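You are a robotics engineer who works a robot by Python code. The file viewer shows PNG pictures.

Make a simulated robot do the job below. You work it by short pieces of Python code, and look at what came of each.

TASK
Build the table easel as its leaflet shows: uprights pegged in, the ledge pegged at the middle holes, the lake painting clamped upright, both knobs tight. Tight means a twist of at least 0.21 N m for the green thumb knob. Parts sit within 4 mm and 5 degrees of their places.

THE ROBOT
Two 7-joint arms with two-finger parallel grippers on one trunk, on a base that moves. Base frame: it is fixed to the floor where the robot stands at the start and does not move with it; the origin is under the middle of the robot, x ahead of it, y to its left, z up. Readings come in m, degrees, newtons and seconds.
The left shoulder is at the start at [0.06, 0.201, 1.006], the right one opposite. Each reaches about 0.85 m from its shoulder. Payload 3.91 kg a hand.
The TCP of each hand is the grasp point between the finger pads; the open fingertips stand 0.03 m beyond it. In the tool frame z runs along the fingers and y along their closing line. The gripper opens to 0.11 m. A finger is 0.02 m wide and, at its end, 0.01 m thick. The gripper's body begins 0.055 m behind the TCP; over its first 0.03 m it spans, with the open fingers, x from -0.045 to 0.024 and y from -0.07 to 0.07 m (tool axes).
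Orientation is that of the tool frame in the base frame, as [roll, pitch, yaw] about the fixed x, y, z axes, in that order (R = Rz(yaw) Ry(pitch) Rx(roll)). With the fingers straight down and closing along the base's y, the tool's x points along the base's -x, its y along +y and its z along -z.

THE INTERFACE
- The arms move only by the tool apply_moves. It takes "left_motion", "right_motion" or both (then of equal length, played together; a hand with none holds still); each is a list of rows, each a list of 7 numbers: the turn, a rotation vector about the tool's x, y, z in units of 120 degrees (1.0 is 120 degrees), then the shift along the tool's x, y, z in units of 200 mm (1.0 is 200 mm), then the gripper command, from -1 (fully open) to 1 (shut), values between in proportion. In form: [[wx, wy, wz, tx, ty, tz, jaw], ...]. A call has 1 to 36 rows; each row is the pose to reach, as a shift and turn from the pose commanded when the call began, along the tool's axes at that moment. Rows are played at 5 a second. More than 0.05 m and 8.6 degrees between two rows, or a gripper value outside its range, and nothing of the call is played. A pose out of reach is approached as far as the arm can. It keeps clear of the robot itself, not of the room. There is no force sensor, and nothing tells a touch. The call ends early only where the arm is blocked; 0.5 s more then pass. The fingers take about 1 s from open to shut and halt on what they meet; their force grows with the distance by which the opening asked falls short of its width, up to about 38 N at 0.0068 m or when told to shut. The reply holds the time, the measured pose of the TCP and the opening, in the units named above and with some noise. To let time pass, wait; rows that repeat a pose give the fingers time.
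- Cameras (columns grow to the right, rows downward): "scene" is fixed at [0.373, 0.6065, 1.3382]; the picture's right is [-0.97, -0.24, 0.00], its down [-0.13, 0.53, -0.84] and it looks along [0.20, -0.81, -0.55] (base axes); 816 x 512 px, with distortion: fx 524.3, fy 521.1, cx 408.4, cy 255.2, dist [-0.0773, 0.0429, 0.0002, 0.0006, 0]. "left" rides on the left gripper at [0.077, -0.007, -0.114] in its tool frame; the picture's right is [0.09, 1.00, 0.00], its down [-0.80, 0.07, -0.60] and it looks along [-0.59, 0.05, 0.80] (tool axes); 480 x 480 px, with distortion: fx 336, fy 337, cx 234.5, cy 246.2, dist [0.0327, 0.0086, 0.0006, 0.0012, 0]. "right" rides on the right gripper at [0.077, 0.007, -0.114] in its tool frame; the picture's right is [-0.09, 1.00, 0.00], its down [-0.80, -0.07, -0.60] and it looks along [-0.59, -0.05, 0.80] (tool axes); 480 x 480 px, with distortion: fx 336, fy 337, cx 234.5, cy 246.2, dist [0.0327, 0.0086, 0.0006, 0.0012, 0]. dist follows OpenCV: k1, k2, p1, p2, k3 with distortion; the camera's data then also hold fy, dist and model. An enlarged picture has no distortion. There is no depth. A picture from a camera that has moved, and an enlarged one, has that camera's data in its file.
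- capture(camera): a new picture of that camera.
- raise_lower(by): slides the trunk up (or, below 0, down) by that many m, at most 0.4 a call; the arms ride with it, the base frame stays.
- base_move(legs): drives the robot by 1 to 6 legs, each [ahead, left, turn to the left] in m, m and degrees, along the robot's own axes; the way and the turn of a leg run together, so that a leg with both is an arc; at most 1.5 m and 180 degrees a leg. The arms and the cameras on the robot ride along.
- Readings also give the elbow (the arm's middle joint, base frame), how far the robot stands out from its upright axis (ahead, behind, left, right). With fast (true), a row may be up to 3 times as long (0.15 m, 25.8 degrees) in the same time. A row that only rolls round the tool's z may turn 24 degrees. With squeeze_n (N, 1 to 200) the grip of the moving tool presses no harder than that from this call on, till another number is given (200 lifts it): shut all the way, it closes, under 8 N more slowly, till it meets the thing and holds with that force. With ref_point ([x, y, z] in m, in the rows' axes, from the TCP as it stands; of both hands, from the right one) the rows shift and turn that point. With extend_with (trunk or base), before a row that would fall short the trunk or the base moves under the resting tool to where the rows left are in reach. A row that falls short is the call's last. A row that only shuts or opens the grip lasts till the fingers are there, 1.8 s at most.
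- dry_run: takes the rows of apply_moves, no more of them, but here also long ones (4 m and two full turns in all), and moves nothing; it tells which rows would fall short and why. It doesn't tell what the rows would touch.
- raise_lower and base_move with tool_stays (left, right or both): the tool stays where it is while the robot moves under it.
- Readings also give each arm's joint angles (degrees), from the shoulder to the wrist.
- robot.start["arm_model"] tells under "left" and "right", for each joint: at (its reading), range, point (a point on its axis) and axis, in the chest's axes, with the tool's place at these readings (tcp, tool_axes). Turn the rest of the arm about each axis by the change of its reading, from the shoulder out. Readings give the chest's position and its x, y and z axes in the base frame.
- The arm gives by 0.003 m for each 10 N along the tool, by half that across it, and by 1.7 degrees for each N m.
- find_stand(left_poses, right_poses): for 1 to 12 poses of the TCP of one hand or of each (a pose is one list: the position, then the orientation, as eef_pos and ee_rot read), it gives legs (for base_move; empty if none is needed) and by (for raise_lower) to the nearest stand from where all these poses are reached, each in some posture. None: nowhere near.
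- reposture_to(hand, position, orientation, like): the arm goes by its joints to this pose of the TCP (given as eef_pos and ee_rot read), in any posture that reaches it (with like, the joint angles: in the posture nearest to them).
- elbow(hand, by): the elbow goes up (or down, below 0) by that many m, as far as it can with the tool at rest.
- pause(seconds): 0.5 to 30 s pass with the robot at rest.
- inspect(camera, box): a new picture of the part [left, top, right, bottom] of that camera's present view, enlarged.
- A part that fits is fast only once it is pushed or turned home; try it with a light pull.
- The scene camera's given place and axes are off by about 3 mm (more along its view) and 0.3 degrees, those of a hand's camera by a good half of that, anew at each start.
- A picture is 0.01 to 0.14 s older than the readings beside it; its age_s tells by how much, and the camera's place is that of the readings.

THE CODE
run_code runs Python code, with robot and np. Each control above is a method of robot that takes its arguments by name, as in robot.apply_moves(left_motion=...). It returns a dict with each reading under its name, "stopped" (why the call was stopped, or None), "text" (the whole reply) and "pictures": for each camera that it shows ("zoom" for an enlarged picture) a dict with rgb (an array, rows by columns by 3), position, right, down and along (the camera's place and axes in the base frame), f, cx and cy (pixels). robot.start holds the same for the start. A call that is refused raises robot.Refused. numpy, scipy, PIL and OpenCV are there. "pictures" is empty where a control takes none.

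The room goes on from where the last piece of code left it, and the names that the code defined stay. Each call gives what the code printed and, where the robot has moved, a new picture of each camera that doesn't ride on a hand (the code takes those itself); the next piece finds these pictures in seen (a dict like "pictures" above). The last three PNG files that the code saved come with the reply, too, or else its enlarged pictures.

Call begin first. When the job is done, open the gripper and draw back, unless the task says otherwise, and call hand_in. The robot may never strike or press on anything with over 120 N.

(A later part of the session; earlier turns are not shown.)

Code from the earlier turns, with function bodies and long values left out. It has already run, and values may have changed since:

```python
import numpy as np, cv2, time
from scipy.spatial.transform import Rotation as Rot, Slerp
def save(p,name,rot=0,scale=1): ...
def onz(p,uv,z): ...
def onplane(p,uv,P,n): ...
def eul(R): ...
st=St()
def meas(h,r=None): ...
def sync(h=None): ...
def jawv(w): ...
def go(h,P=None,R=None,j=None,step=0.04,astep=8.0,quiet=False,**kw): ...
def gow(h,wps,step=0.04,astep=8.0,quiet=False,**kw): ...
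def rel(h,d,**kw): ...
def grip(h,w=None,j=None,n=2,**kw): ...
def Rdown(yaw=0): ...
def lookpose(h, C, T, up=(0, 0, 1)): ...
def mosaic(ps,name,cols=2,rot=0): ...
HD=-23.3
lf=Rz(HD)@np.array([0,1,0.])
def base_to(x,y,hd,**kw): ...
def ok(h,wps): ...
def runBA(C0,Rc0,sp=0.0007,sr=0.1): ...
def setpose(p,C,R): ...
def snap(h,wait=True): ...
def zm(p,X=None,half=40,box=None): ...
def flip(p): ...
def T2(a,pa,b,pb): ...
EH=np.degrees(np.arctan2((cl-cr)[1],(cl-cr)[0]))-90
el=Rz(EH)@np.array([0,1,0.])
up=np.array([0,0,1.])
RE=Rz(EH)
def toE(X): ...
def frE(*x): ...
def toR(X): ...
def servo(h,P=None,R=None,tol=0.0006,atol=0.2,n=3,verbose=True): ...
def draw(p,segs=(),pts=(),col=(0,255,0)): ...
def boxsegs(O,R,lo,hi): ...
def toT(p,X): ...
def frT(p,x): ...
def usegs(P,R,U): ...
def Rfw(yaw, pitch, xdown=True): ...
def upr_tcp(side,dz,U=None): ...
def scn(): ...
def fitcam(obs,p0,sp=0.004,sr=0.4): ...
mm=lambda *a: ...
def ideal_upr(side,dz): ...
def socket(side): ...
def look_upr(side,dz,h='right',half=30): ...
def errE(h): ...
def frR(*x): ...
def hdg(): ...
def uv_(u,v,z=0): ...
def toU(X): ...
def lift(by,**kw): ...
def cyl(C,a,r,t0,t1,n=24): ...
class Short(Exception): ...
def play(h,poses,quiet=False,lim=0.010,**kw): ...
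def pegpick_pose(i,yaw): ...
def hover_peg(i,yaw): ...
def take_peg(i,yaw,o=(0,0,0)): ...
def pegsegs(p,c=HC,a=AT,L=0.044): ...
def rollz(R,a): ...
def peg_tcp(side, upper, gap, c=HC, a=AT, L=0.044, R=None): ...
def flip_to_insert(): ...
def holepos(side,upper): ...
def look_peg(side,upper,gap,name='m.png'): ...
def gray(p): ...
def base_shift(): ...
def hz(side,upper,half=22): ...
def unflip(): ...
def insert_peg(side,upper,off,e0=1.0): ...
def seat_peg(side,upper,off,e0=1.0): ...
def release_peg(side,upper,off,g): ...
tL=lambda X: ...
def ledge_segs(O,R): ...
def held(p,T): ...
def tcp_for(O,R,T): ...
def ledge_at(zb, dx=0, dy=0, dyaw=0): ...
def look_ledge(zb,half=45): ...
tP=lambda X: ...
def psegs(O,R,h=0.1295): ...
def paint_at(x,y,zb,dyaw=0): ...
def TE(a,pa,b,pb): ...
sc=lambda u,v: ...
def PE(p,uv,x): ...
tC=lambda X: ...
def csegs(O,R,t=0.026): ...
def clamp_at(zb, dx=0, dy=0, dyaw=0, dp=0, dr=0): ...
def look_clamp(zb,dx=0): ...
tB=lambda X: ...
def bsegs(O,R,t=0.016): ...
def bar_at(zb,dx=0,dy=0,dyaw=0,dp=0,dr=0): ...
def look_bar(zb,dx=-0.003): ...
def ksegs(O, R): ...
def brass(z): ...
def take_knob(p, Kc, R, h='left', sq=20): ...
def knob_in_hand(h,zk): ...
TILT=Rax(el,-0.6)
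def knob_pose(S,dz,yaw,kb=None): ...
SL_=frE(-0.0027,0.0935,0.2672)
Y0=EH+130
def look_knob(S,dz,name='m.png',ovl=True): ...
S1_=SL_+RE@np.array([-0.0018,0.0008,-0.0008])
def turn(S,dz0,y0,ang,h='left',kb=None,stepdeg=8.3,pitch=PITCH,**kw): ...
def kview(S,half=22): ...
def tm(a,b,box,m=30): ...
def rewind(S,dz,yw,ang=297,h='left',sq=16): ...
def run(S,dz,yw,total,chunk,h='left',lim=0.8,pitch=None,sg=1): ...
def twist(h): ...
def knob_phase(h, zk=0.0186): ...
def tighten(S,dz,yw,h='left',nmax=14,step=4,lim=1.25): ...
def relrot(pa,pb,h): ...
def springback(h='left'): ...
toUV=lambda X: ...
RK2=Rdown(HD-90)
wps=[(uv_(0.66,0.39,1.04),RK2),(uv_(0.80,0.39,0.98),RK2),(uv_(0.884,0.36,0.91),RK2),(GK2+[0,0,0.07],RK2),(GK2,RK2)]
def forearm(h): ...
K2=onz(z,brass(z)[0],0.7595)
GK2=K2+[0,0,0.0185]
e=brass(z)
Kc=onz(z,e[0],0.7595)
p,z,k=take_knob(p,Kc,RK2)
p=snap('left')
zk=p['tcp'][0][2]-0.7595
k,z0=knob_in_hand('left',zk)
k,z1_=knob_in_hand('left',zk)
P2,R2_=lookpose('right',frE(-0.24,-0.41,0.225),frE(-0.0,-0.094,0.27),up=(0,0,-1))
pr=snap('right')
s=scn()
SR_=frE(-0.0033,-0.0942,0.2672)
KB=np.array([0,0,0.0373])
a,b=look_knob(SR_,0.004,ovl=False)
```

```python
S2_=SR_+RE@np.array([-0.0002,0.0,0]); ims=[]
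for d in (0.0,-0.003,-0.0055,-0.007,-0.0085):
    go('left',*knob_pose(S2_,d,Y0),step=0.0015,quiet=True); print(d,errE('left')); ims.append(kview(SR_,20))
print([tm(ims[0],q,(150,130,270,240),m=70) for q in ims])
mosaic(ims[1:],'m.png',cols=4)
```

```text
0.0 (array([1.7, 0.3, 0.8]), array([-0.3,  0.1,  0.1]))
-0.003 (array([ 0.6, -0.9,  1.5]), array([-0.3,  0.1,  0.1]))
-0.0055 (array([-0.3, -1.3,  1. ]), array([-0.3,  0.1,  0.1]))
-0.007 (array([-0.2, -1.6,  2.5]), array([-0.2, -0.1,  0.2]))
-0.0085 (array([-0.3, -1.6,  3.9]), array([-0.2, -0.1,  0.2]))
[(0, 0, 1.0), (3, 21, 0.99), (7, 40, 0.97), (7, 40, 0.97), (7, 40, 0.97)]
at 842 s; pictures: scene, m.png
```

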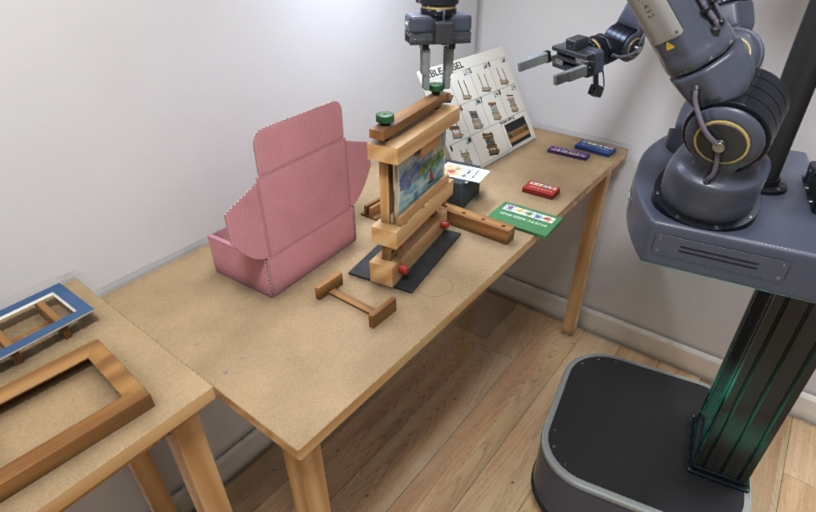

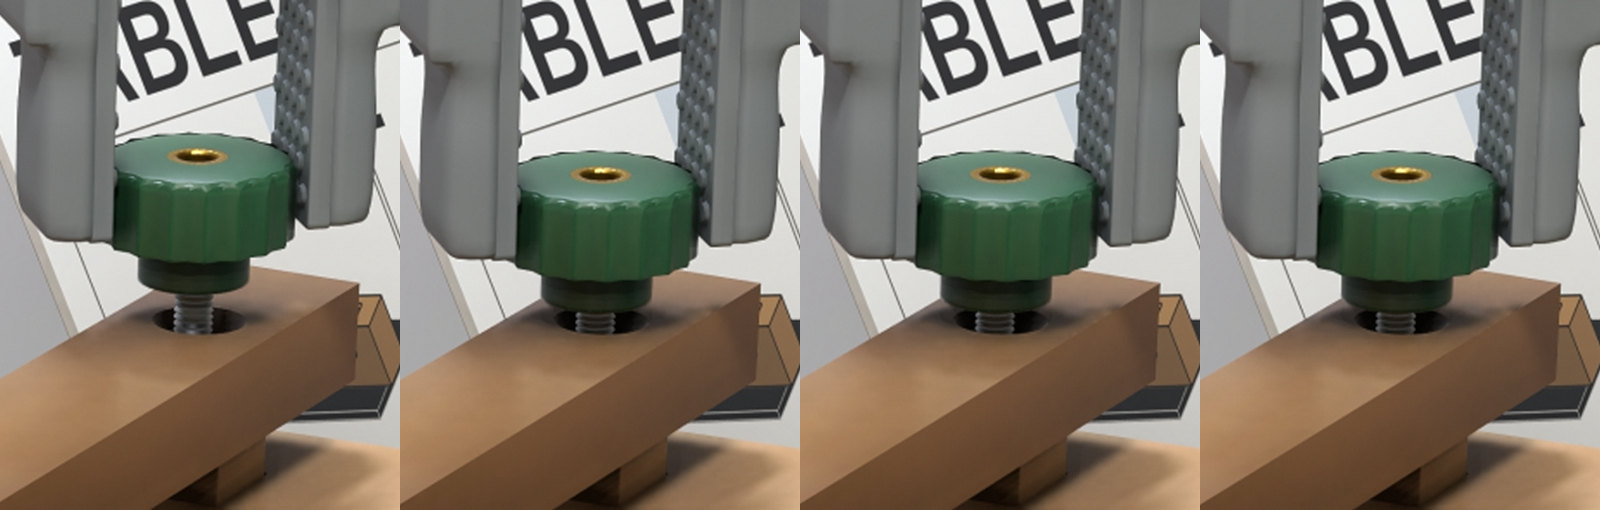

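```python
import inspect as _i
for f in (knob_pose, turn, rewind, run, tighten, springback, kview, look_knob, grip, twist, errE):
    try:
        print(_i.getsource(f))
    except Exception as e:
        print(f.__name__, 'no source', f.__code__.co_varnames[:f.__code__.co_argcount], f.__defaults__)
print(errE('left'), S2_, S1_, Y0)
look_knob(S2_,-0.0055)
```

```text
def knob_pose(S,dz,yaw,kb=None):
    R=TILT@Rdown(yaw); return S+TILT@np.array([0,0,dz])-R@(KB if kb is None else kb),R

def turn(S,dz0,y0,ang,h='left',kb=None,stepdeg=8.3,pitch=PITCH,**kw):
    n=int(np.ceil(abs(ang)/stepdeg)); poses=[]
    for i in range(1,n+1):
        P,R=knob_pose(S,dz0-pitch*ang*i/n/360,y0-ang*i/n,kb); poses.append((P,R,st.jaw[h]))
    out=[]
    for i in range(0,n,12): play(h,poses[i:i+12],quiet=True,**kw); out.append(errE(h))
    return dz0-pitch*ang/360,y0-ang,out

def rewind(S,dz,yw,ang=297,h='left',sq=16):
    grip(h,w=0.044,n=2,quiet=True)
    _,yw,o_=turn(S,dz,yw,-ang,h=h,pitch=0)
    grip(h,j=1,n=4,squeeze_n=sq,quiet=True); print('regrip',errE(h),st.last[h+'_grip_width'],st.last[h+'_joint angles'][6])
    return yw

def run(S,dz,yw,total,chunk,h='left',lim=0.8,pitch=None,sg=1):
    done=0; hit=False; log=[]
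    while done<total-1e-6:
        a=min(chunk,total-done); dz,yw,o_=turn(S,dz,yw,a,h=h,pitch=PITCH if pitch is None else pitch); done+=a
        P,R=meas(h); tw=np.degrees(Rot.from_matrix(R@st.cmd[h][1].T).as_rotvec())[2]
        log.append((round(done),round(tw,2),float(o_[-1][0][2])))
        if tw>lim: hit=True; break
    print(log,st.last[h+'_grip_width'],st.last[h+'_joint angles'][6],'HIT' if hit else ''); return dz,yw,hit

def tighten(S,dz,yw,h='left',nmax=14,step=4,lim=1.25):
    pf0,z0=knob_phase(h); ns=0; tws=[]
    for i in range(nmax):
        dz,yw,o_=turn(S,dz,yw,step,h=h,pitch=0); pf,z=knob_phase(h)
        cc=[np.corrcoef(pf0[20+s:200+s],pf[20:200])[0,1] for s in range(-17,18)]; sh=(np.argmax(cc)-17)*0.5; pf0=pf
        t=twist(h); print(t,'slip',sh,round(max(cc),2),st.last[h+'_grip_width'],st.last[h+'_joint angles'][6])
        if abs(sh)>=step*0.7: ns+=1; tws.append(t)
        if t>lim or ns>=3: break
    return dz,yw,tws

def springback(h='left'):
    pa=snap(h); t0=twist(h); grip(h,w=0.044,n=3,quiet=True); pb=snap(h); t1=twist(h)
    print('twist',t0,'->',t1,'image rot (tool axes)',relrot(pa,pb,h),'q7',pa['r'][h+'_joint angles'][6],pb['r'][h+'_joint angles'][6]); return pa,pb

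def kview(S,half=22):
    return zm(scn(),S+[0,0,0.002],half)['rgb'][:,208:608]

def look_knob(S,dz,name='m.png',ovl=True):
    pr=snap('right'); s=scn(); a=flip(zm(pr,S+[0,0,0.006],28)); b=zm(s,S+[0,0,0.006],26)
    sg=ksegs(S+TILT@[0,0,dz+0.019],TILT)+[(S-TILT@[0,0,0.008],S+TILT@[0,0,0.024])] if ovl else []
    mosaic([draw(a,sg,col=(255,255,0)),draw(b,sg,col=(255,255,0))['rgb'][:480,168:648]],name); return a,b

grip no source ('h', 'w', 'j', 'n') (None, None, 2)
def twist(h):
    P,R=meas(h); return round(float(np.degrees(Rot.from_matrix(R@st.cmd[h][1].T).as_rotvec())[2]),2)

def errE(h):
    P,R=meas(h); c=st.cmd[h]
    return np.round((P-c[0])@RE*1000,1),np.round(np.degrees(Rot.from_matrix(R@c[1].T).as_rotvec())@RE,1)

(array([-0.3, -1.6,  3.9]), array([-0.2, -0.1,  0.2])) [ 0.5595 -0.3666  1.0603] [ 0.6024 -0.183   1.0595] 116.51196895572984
at 843 s; pictures: scene, m.png
```

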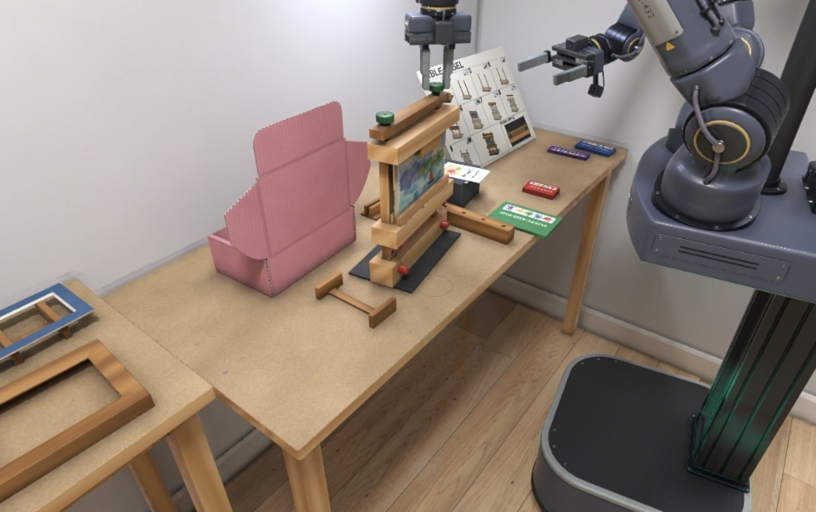

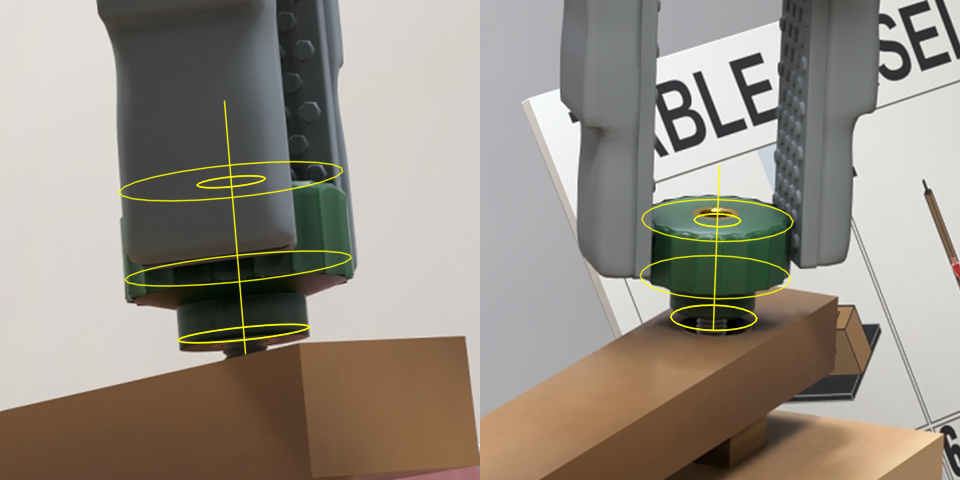

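```python
go('left',*knob_pose(S2_,-0.0073,Y0),quiet=True); print(errE('left'))
dz,yw,o=turn(S2_,-0.0073,Y0,297)
for e in o: print(e)
print(dz,yw,st.last['left_grip_width'],st.last['left_joint angles'])
look_knob(S2_,dz+0.0017,ovl=False)
```

```text
(array([ 1.4, -0.7,  2. ]), array([-0.1, -0. ,  0.2]))
(array([ 1.4, -0.7,  3.3]), array([-0.2,  0.3,  0.3]))
(array([1.3, 1.6, 3.1]), array([-0.4,  0.1,  0.2]))
(array([1.4, 1.1, 3.2]), array([-0.3,  0.2, -0. ]))
-0.00833125 -180.48803104427014 0.0287 [14.0, 51.5, 58.5, 70.2, -58.0, 92.7, -125.3]
at 852 s; pictures: scene, m.png
```

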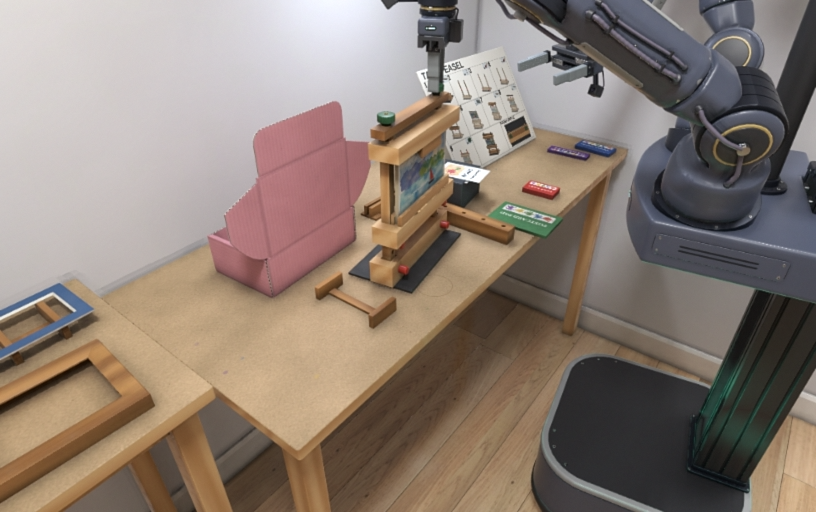

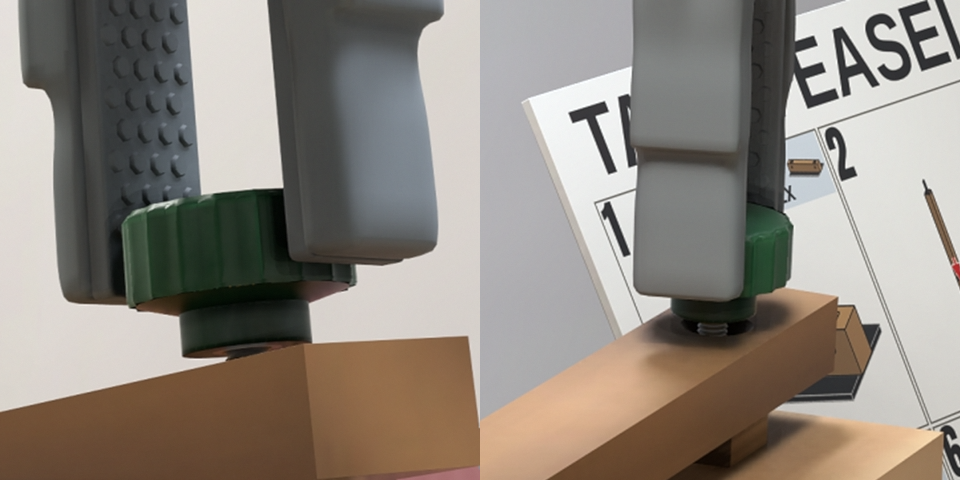

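```python
ims=[]
for d in (0.0017,0.003,0.0045,0.0017):
    go('left',*knob_pose(S2_,dz+d,yw),quiet=True); print(d,errE('left'))
    ims.append(flip(zm(snap('right'),S2_+[0,0,0.006],28)))
mosaic([ims[0],ims[2]],'m.png')
dz+=0.0017
```

```text
0.0017 (array([ 1.5, -0.3,  1.4]), array([-0.2,  0.2, -0. ]))
0.003 (array([ 1.4, -0.1,  0.2]), array([-0.2,  0.2, -0. ]))
0.0045 (array([ 1.3, -0.4, -1.3]), array([-0.1,  0.3, -0. ]))
0.0017 (array([ 0.5, -0.1,  0.7]), array([-0.1,  0.1,  0.1]))
at 856 s; pictures: scene, m.png
```

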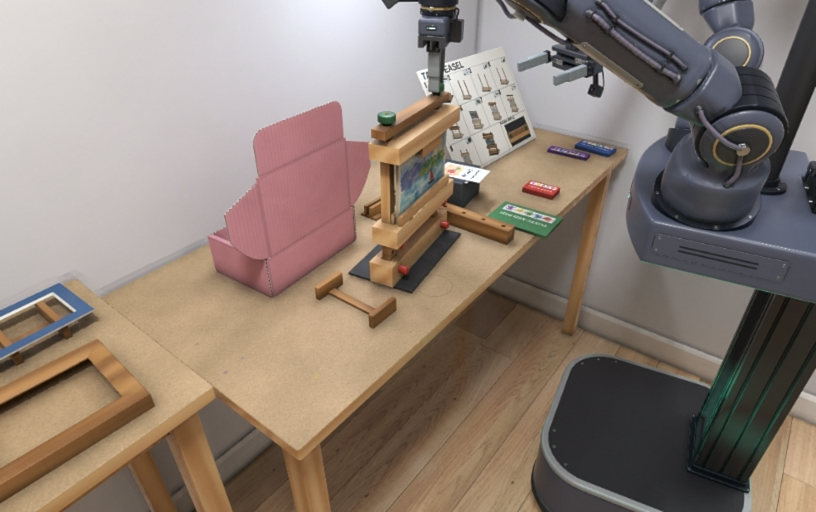

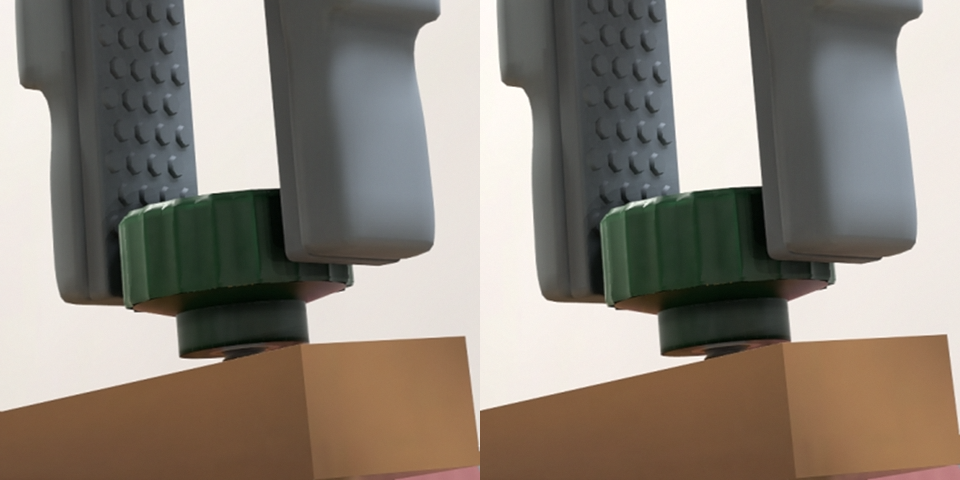

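```python
for k in range(2):
    yw=rewind(S2_,dz,yw)
    dz,yw,hit=run(S2_,dz,yw,297,33,lim=0.62)
    if hit: break
print(dz,yw); look_knob(S2_,dz,ovl=False)
```

```text
regrip (array([0.8, 0.2, 1.5]), array([-0.2,  0.3, -0. ])) 0.029 153.8
[(33, np.float64(-0.01), 1.4), (66, np.float64(-0.01), 1.3), (99, np.float64(-0.11), 1.2), (132, np.float64(-0.21), 1.1), (165, np.float64(-0.11), 1.1), (198, np.float64(-0.21), 1.1), (231, np.float64(0.09), 1.1), (264, np.float64(0.09), 2.2), (297, np.float64(-0.01), 2.3)] 0.0287 -125.4 
regrip (array([ 0.7, -1.4,  2.3]), array([-0. ,  0.3, -0. ])) 0.0285 154.3
[(33, np.float64(-0.11), 2.3), (66, np.float64(0.09), 2.4), (99, np.float64(-0.12), 2.4), (132, np.float64(-0.11), 2.5), (165, np.float64(0.09), 2.4), (198, np.float64(-0.11), 2.4), (231, np.float64(0.09), 2.5), (264, np.float64(-0.11), 2.5), (297, np.float64(-0.21), 1.2)] 0.0285 -125.1 
-0.008446249999999994 -180.48803104427014
at 901 s; pictures: scene, m.png
```

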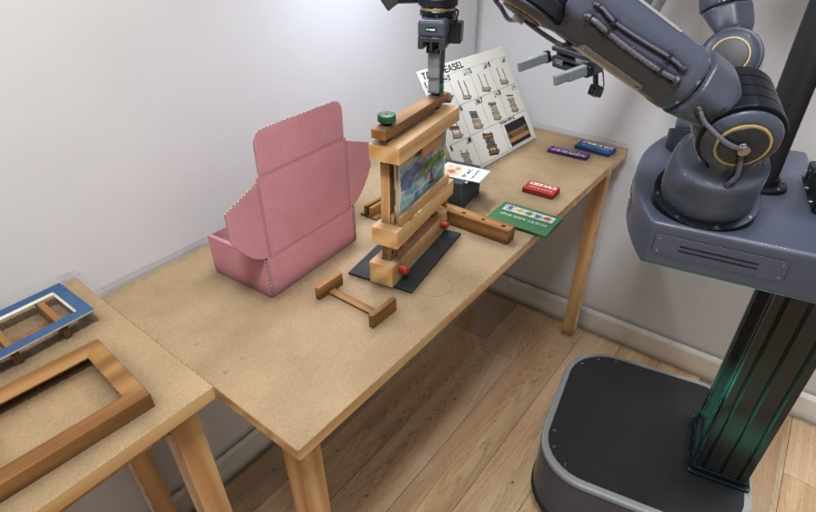

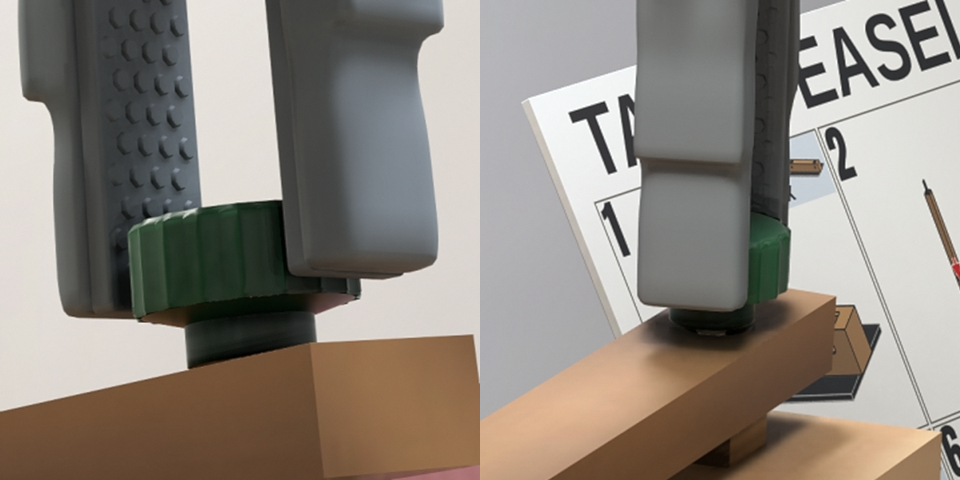

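```python
for k in range(2):
    yw=rewind(S2_,dz,yw)
    dz,yw,hit=run(S2_,dz,yw,297,33 if k==0 else 16.5,lim=0.62)
    if hit: break
print(dz,yw); look_knob(S2_,dz,ovl=False)
```

```text
regrip (array([ 0.1, -1.1,  0.6]), array([-0.1, -0. ,  0.1])) 0.0283 154.3
[(33, np.float64(-0.21), 0.9), (66, np.float64(-0.11), 0.9), (99, np.float64(-0.21), 0.8), (132, np.float64(0.19), 0.6), (165, np.float64(0.09), 0.6), (198, np.float64(0.09), 0.6), (231, np.float64(0.09), 0.6), (264, np.float64(-0.41), 0.6), (297, np.float64(-0.21), 0.6)] 0.0283 -125.2 
regrip (array([1. , 0.5, 0.2]), array([0. , 0.1, 0.1])) 0.0281 154.8
[(16, np.float64(0.19), -0.6), (33, np.float64(0.09), -0.7), (50, np.float64(-0.01), -0.8), (66, np.float64(0.19), -0.8), (82, np.float64(-0.01), -0.5), (99, np.float64(-0.11), -0.6), (116, np.float64(-0.01), -0.6), (132, np.float64(0.29), -0.6), (148, np.float64(0.29), -0.5), (165, np.float64(0.39), 0.0), (182, np.float64(0.09), -0.4), (198, np.float64(0.39), -0.4), (214, np.float64(0.39), -0.2), (231, np.float64(0.39), 1.5), (248, np.float64(-0.11), 1.8), (264, np.float64(0.49), 0.7), (280, np.float64(-0.01), 0.4), (297, np.float64(0.29), -0.2)] 0.0289 -124.7 
-0.010261250000000003 -180.48803104427014
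at 952 s; pictures: scene, m.png
```

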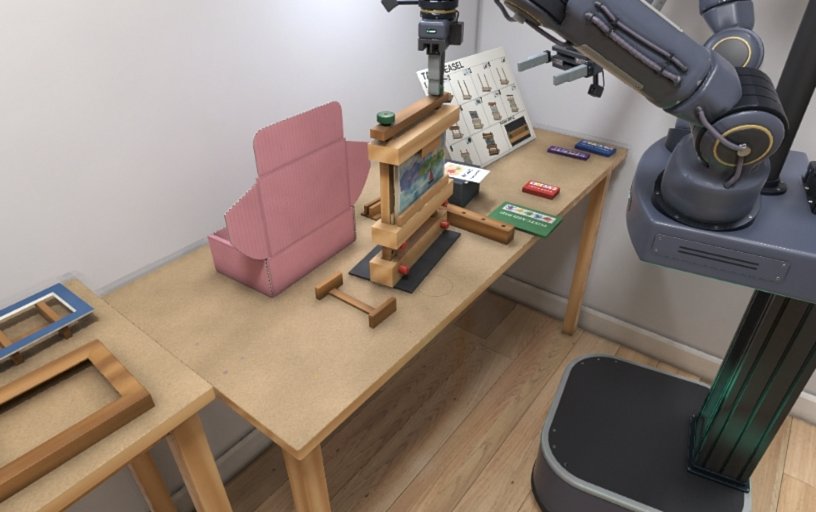

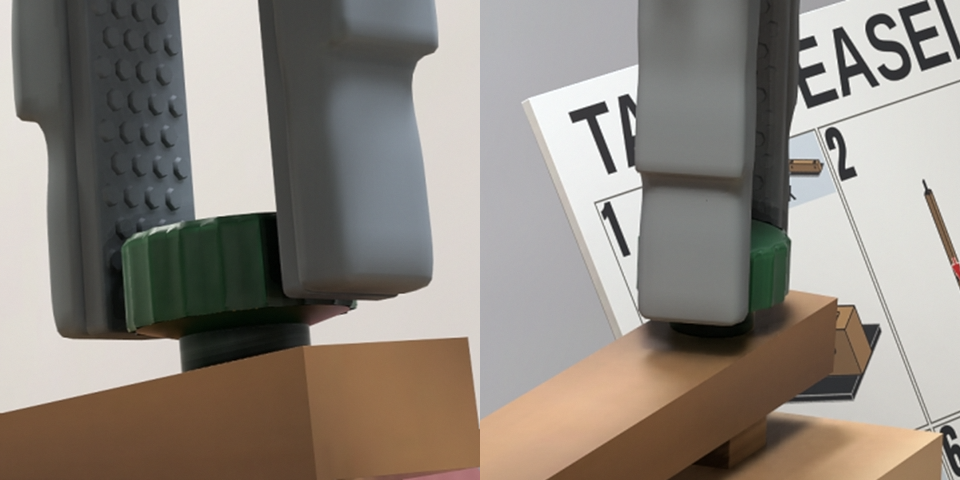

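```python
grip('left',w=0.044,n=2,quiet=True)
_,yw,o_=turn(S2_,dz,yw,-200,pitch=0)
grip('left',j=1,n=4,squeeze_n=200,quiet=True); print(errE('left'),st.last['left_grip_width'],twist('left'))
dz,yw,tws=tighten(S2_,dz,yw)
print(tws)
look_knob(S2_,dz,ovl=False)
```

```text
(array([ 1.4, -0.4, -0.1]), array([-0.2,  0.2,  0.3])) 0.0286 0.29
0.99 slip 0.0 0.98 0.0286 61.1
0.68 slip 0.0 0.97 0.0286 57.4
0.49 slip 3.0 0.97 0.0286 53.4
0.49 slip 3.5 0.97 0.0281 49.5
0.79 slip 3.5 0.98 0.0279 45.9
[0.49, 0.49, 0.79]
at 963 s; pictures: scene, m.png
```

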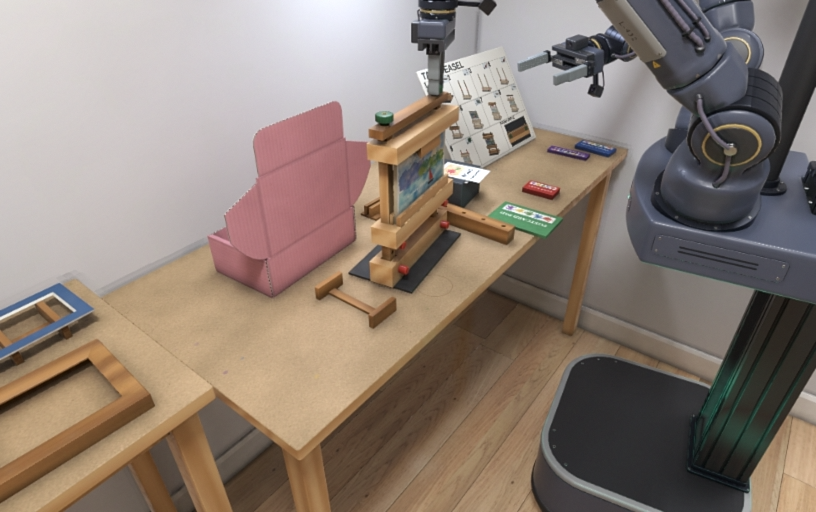

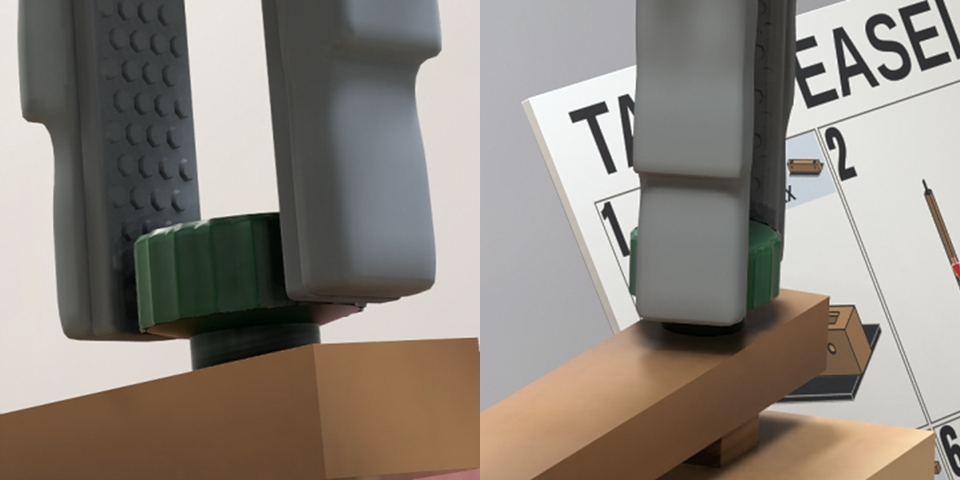

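```python
pa,pb=springback()
print(errE('left'))
try: print(base_shift())
except Exception as e: print(e)
look_knob(S2_,dz,ovl=False)
```

```text
twist 0.39 -> -0.01 image rot (tool axes) (array([-0.07,  0.03,  0.5 ]), 143, 0.18) q7 45.7 45.1
(array([ 0.9, -0.2,  0.4]), array([-0.2,  0.2, -0. ]))
[(array([ 0., -0.]), 0.99), (array([ 0., -0.]), 0.98)]
at 966 s; pictures: scene, m.png
```

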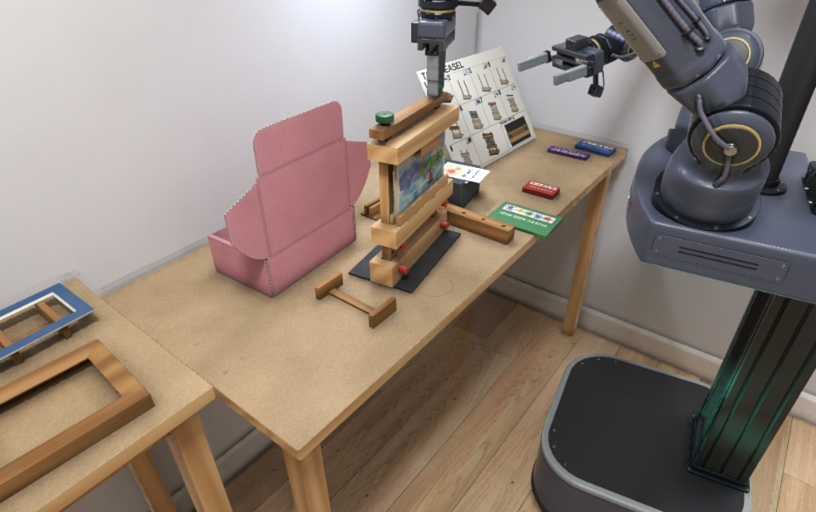

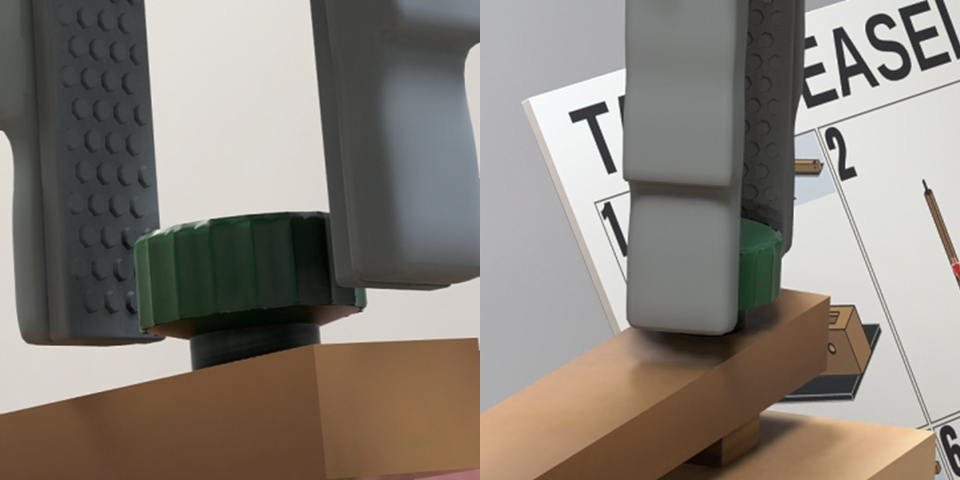

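```python
k0=kview(S2_); r0=flip(zm(snap('right'),S2_+[0,0,0.002],28))
grip('left',j=1,n=4,squeeze_n=200,quiet=True); print(errE('left'),st.last['left_grip_width'],twist('left'))
dz,yw,tws=tighten(S2_,dz,yw,step=3)
print(tws)
pa,pb=springback()
r1=flip(zm(snap('right'),S2_+[0,0,0.002],28))
mosaic([r0,r1],'m.png')
```

```text
(array([ 0.5, -0.9,  0.2]), array([-0.2,  0.4,  0.1])) 0.0279 0.09
0.49 slip 1.0 0.99 0.0279 43.1
0.89 slip 0.5 0.98 0.0279 40.4
0.79 slip 0.5 0.98 0.0279 38.0
0.99 slip 0.5 0.97 0.0279 35.4
0.89 slip 1.0 0.97 0.0279 32.5
0.69 slip 1.0 0.97 0.0279 29.4
0.99 slip 0.0 0.99 0.0279 26.8
0.59 slip 0.5 0.97 0.0279 23.6
1.19 slip 0.0 0.99 0.0279 21.3
1.09 slip 0.0 0.98 0.0279 18.1
0.79 slip 0.0 0.98 0.0279 15.3
0.69 slip -0.5 0.98 0.0279 12.4
0.89 slip 0.0 0.98 0.0279 9.7
1.19 slip 0.0 0.98 0.0279 7.1
[]
twist 0.59 -> -0.01 image rot (tool axes) (array([ 0.06, -0.13,  0.59]), 76, 0.13) q7 6.7 6.2
at 978 s; pictures: scene, m.png
```

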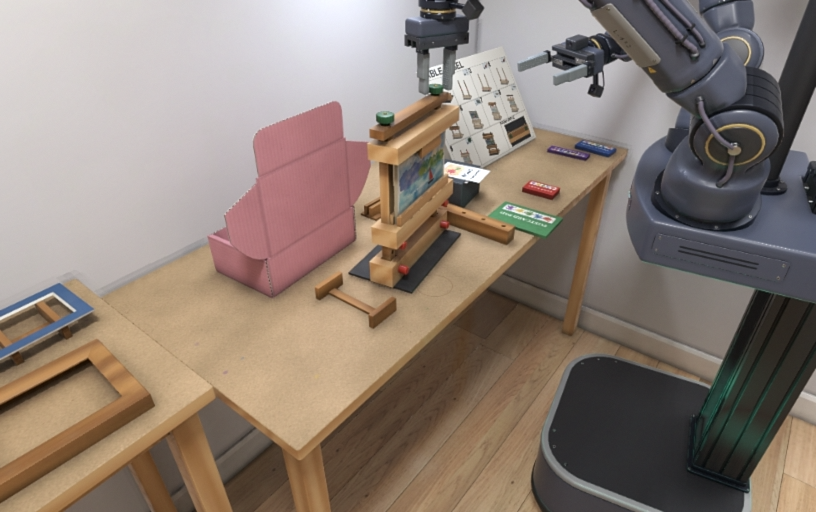

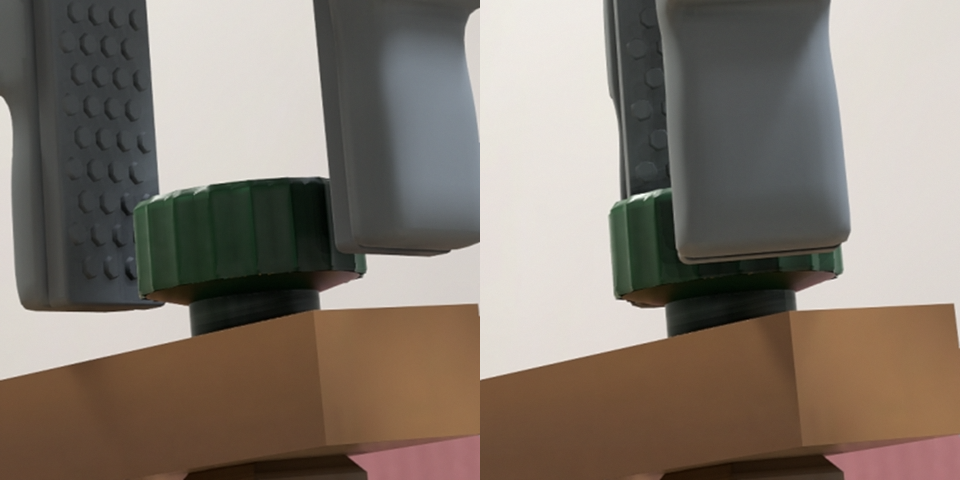

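```python
go('left',*knob_pose(S2_,dz+0.035,yw),quiet=True)
print(yw,EH,st.last['left_joint angles'])
yl=yw+40
go('left',*knob_pose(S1_,dz+0.035,yl),quiet=True); print(errE('left'),st.last['left_joint angles'])
a,b=look_knob(S1_,-0.0100,ovl=True)
```

```text
-42.488031044270144 -13.488031044270159 [3.9, 43.0, 39.0, 66.2, -43.1, 89.3, 5.0]
(array([-1.2, -0.9,  1.6]), array([-0.6,  0.1, -0.1])) [21.0, 34.3, 31.0, 65.2, -36.4, 86.7, 19.5]
at 981 s; pictures: scene, m.png
```

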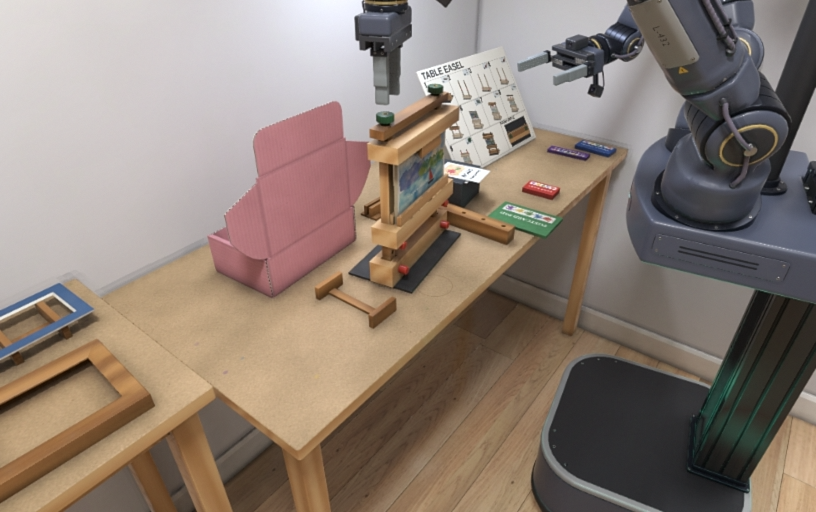

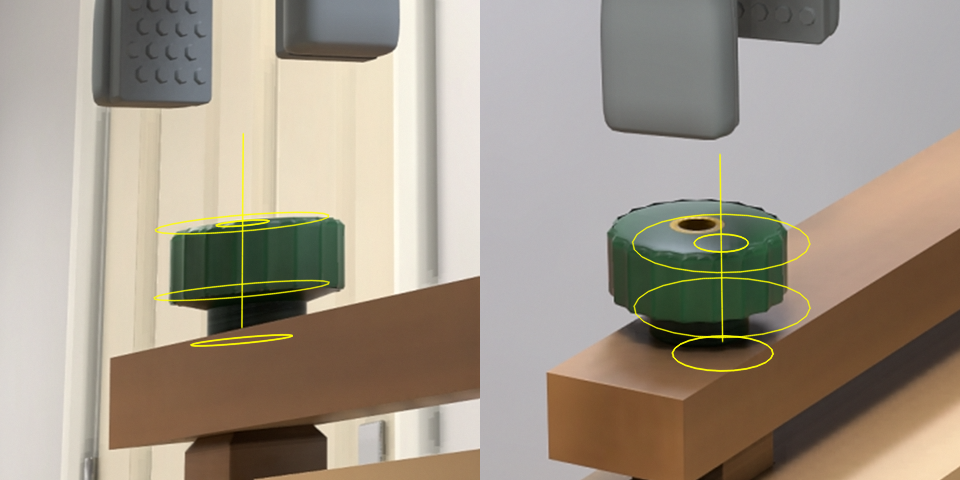

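```python
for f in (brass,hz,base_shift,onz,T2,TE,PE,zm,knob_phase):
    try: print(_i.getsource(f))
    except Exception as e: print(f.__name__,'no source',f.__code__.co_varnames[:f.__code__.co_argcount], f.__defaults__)
print('SL_',toE(SL_),'S1_',toE(S1_),'SR_',toE(SR_),'S2_',toE(S2_),'KB',KB, np.degrees(Rot.from_matrix(TILT).as_rotvec())@RE)
s=scn(); pl=snap('left'); pr=snap('right')
KL=frE(0,0.094,0.277); KR=frE(0,-0.094,0.277)
zs=[zm(s,KL,22),zm(pl,KL,45),zm(s,KR,18),zm(pl,KR,40)]
for z_ in zs: print(z_['rgb'].shape)
mosaic([zs[0]['rgb'][:480,168:648],zs[1]['rgb']],'m.png'); mosaic([zs[2]['rgb'][:480,168:648],zs[3]['rgb']],'m2.png'); save(pl,'l.png')
```

```text
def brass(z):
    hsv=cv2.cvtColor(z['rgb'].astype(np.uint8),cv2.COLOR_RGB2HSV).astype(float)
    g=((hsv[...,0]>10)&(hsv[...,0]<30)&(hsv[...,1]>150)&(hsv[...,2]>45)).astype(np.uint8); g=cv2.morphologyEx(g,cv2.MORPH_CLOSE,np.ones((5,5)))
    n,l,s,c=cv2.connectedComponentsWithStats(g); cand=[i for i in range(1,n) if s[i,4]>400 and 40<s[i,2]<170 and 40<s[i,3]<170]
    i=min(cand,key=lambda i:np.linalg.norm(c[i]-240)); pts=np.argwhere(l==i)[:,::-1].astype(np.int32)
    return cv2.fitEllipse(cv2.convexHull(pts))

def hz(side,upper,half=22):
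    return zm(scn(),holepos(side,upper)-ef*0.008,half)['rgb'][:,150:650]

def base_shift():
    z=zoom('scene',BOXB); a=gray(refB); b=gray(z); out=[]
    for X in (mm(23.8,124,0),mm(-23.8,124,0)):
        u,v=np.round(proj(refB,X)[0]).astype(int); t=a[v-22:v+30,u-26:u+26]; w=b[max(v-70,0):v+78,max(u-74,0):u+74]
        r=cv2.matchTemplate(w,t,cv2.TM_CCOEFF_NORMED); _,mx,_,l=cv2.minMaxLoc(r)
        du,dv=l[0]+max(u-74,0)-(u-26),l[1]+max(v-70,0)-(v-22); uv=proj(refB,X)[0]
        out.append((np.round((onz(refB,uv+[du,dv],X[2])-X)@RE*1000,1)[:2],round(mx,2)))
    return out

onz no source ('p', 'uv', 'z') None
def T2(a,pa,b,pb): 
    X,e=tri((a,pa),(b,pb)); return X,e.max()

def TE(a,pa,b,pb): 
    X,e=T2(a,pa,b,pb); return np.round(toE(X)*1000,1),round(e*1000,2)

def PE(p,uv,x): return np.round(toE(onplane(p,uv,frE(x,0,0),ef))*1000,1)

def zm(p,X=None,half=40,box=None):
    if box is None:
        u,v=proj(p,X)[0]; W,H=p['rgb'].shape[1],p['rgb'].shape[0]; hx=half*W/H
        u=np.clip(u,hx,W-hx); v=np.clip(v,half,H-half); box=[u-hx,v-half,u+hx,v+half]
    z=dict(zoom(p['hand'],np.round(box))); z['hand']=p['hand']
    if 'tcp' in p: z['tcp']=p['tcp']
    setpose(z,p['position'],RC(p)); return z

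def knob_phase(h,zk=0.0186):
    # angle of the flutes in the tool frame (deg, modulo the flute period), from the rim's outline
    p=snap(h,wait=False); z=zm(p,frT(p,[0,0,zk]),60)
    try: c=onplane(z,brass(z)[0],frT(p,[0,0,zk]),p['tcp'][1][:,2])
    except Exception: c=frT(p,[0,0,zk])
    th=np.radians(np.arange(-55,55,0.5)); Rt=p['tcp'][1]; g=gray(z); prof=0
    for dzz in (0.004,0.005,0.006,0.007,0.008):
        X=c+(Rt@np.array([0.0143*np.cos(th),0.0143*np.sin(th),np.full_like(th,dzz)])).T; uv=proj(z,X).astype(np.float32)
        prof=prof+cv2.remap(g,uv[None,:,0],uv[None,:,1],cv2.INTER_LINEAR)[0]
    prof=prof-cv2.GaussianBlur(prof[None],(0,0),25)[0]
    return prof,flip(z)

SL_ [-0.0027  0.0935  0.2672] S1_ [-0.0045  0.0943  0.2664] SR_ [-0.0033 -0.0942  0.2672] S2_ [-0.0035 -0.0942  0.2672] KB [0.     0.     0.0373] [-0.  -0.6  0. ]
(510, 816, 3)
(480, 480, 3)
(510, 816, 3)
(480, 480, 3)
at 982 s; pictures: scene, m.png, m2.png, l.png
```

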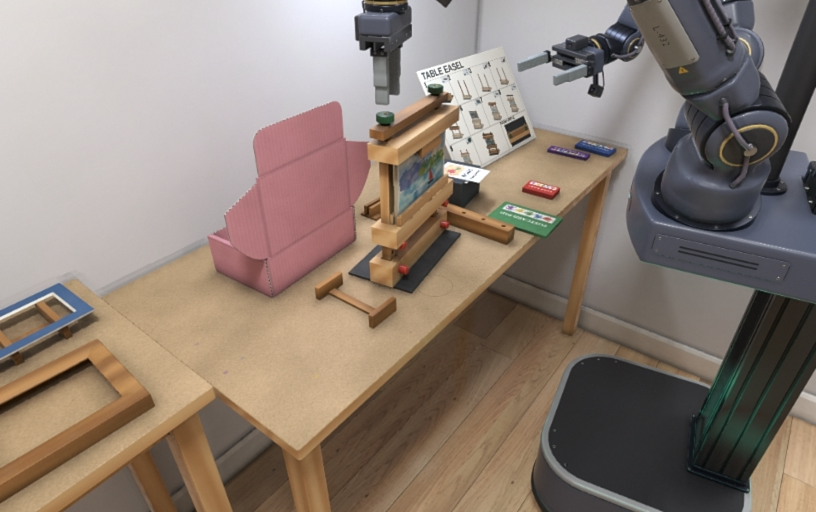

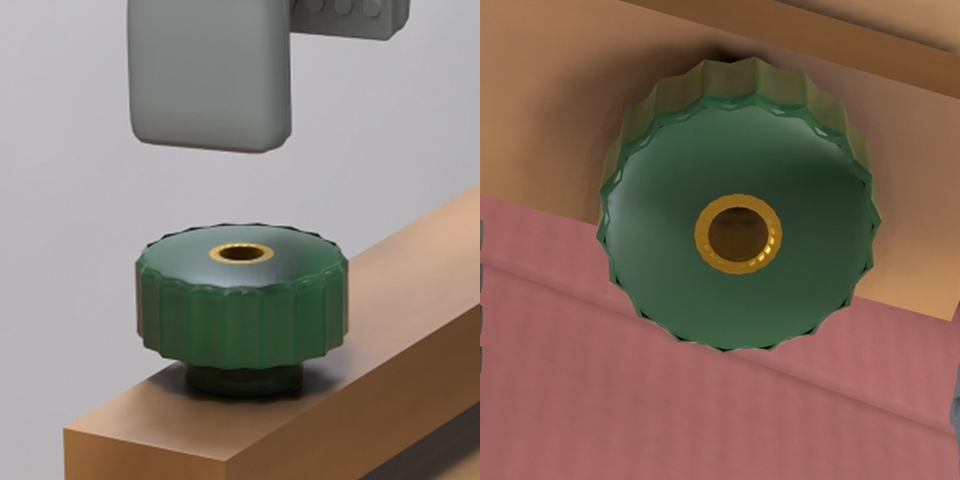

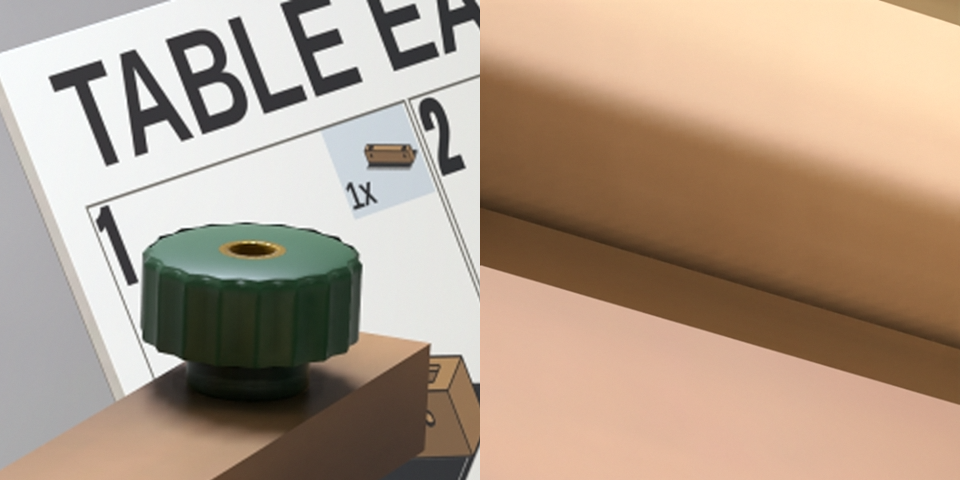

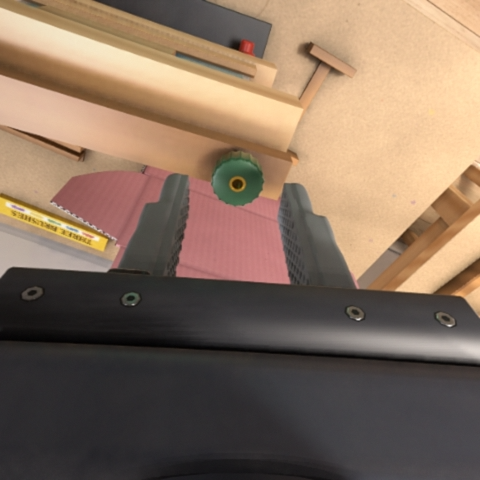

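```python
print(TE(zs[0],(240+168,253),zs[1],(738-480,234)))
XL,_=T2(zs[0],(240+168,253),zs[1],(738-480,234))
print('left on z',toE(onz(zs[1],(258,234),frE(0,0,0.2765)[2])))
print('right knob scene on y', toE(onplane(zs[2],(252+168,249),frE(0,-0.094,0),el)))
print('left knob scene on y', toE(onplane(zs[0],(240+168,253),frE(0,0.094,0),el)))
print('left knob in tool frame', (XL-meas('left')[0])@meas('left')[1])
```

```text
(array([ -1.3,  95.7, 278.2]), np.float64(0.49))
left on z [-0.001   0.0958  0.2765]
right knob scene on y [-0.0021 -0.094   0.2782]
left knob scene on y [0.0002 0.094  0.2777]
left knob in tool frame [-0.0051  0.002   0.052 ]
at 982 s; pictures: none, as the robot has not moved
```

```python
S1b=frE(-0.0008,0.0953,0.2670); dzl=-0.0103
go('left',*knob_pose(S1b,dzl+0.035,yl),quiet=True)
go('left',*knob_pose(S1b,dzl,yl),quiet=True); print(errE('left'))
p=snap('left'); z=zm(p,frT(p,[0,0,0.0186]),60)
c=onplane(z,brass(z)[0],frT(p,[0,0,0.0165]),p['tcp'][1][:,2]); print('brass in tool frame',(c-p['tcp'][0])@p['tcp'][1])
a=flip(zm(snap('right'),S1b+[0,0,0.004],24)); b=zm(scn(),S1b+[0,0,0.004],26)
mosaic([a,b['rgb'][:480,168:648],z],'m.png')
```

```text
(array([-1.1, -0.9,  0.7]), array([-0.4,  0.2, -0. ]))
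brass in tool frame [0.0016 0.0013 0.0165]
at 984 s; pictures: scene, m.png
```

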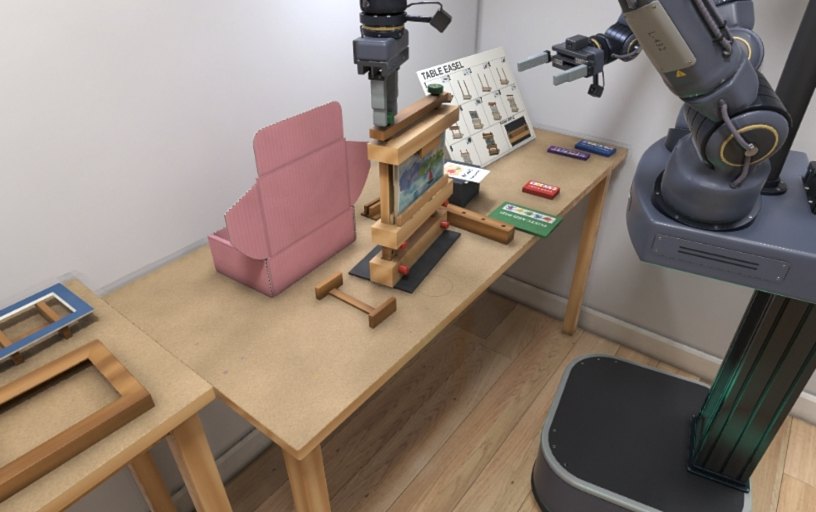

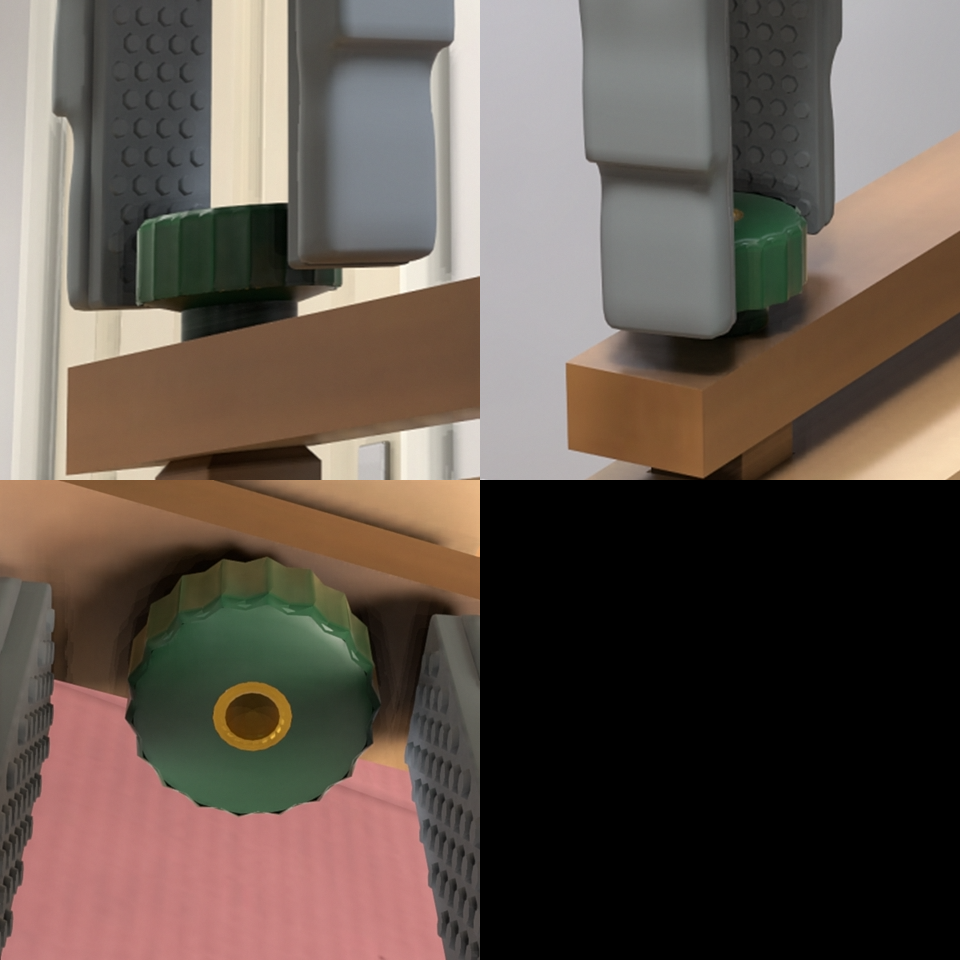

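```python
Rt=meas('left')[1]
S1b=S1b+Rt[:,1]*0.0012+Rt[:,0]*0.0002
go('left',*knob_pose(S1b,dzl-0.0005,yl),quiet=True); dzl-=0.0005
k0=zm(scn(),S1b+[0,0,0.004],26)['rgb'][:480,168:648]
grip('left',j=1,n=4,squeeze_n=200,quiet=True); print(errE('left'),st.last['left_grip_width'],twist('left'))
dzl,yl,tws=tighten(S1b,dzl,yl,step=3,nmax=10)
print(tws)
pa,pb=springback()
k1=zm(scn(),S1b+[0,0,0.004],26)['rgb'][:480,168:648]
mosaic([k0,k1],'m.png'); print(base_shift())
```

```text
(array([-0.6, -1. , -0.4]), array([-0.6,  0.3, -0. ])) 0.0276 -0.02
0.48 slip 0.0 0.99 0.0276 17.5
0.68 slip 0.0 0.98 0.0276 15.6
0.88 slip 0.0 0.99 0.0276 12.8
0.88 slip 0.0 0.99 0.0276 10.0
0.78 slip 0.0 0.99 0.0276 7.1
0.88 slip 0.0 0.99 0.0276 4.4
1.08 slip 0.0 0.99 0.0276 1.6
0.58 slip 0.5 0.97 0.0277 -1.8
0.69 slip 0.0 0.98 0.0277 -4.6
0.69 slip 0.0 0.97 0.0277 -7.4
[]
twist 0.29 -> -0.22 image rot (tool axes) (array([-0.01,  0.05,  0.53]), 173, 0.68) q7 -7.8 -8.2
[(array([ 0., -0.]), 0.99), (array([0.1, 0.1]), 0.98)]
at 994 s; pictures: scene, m.png
```

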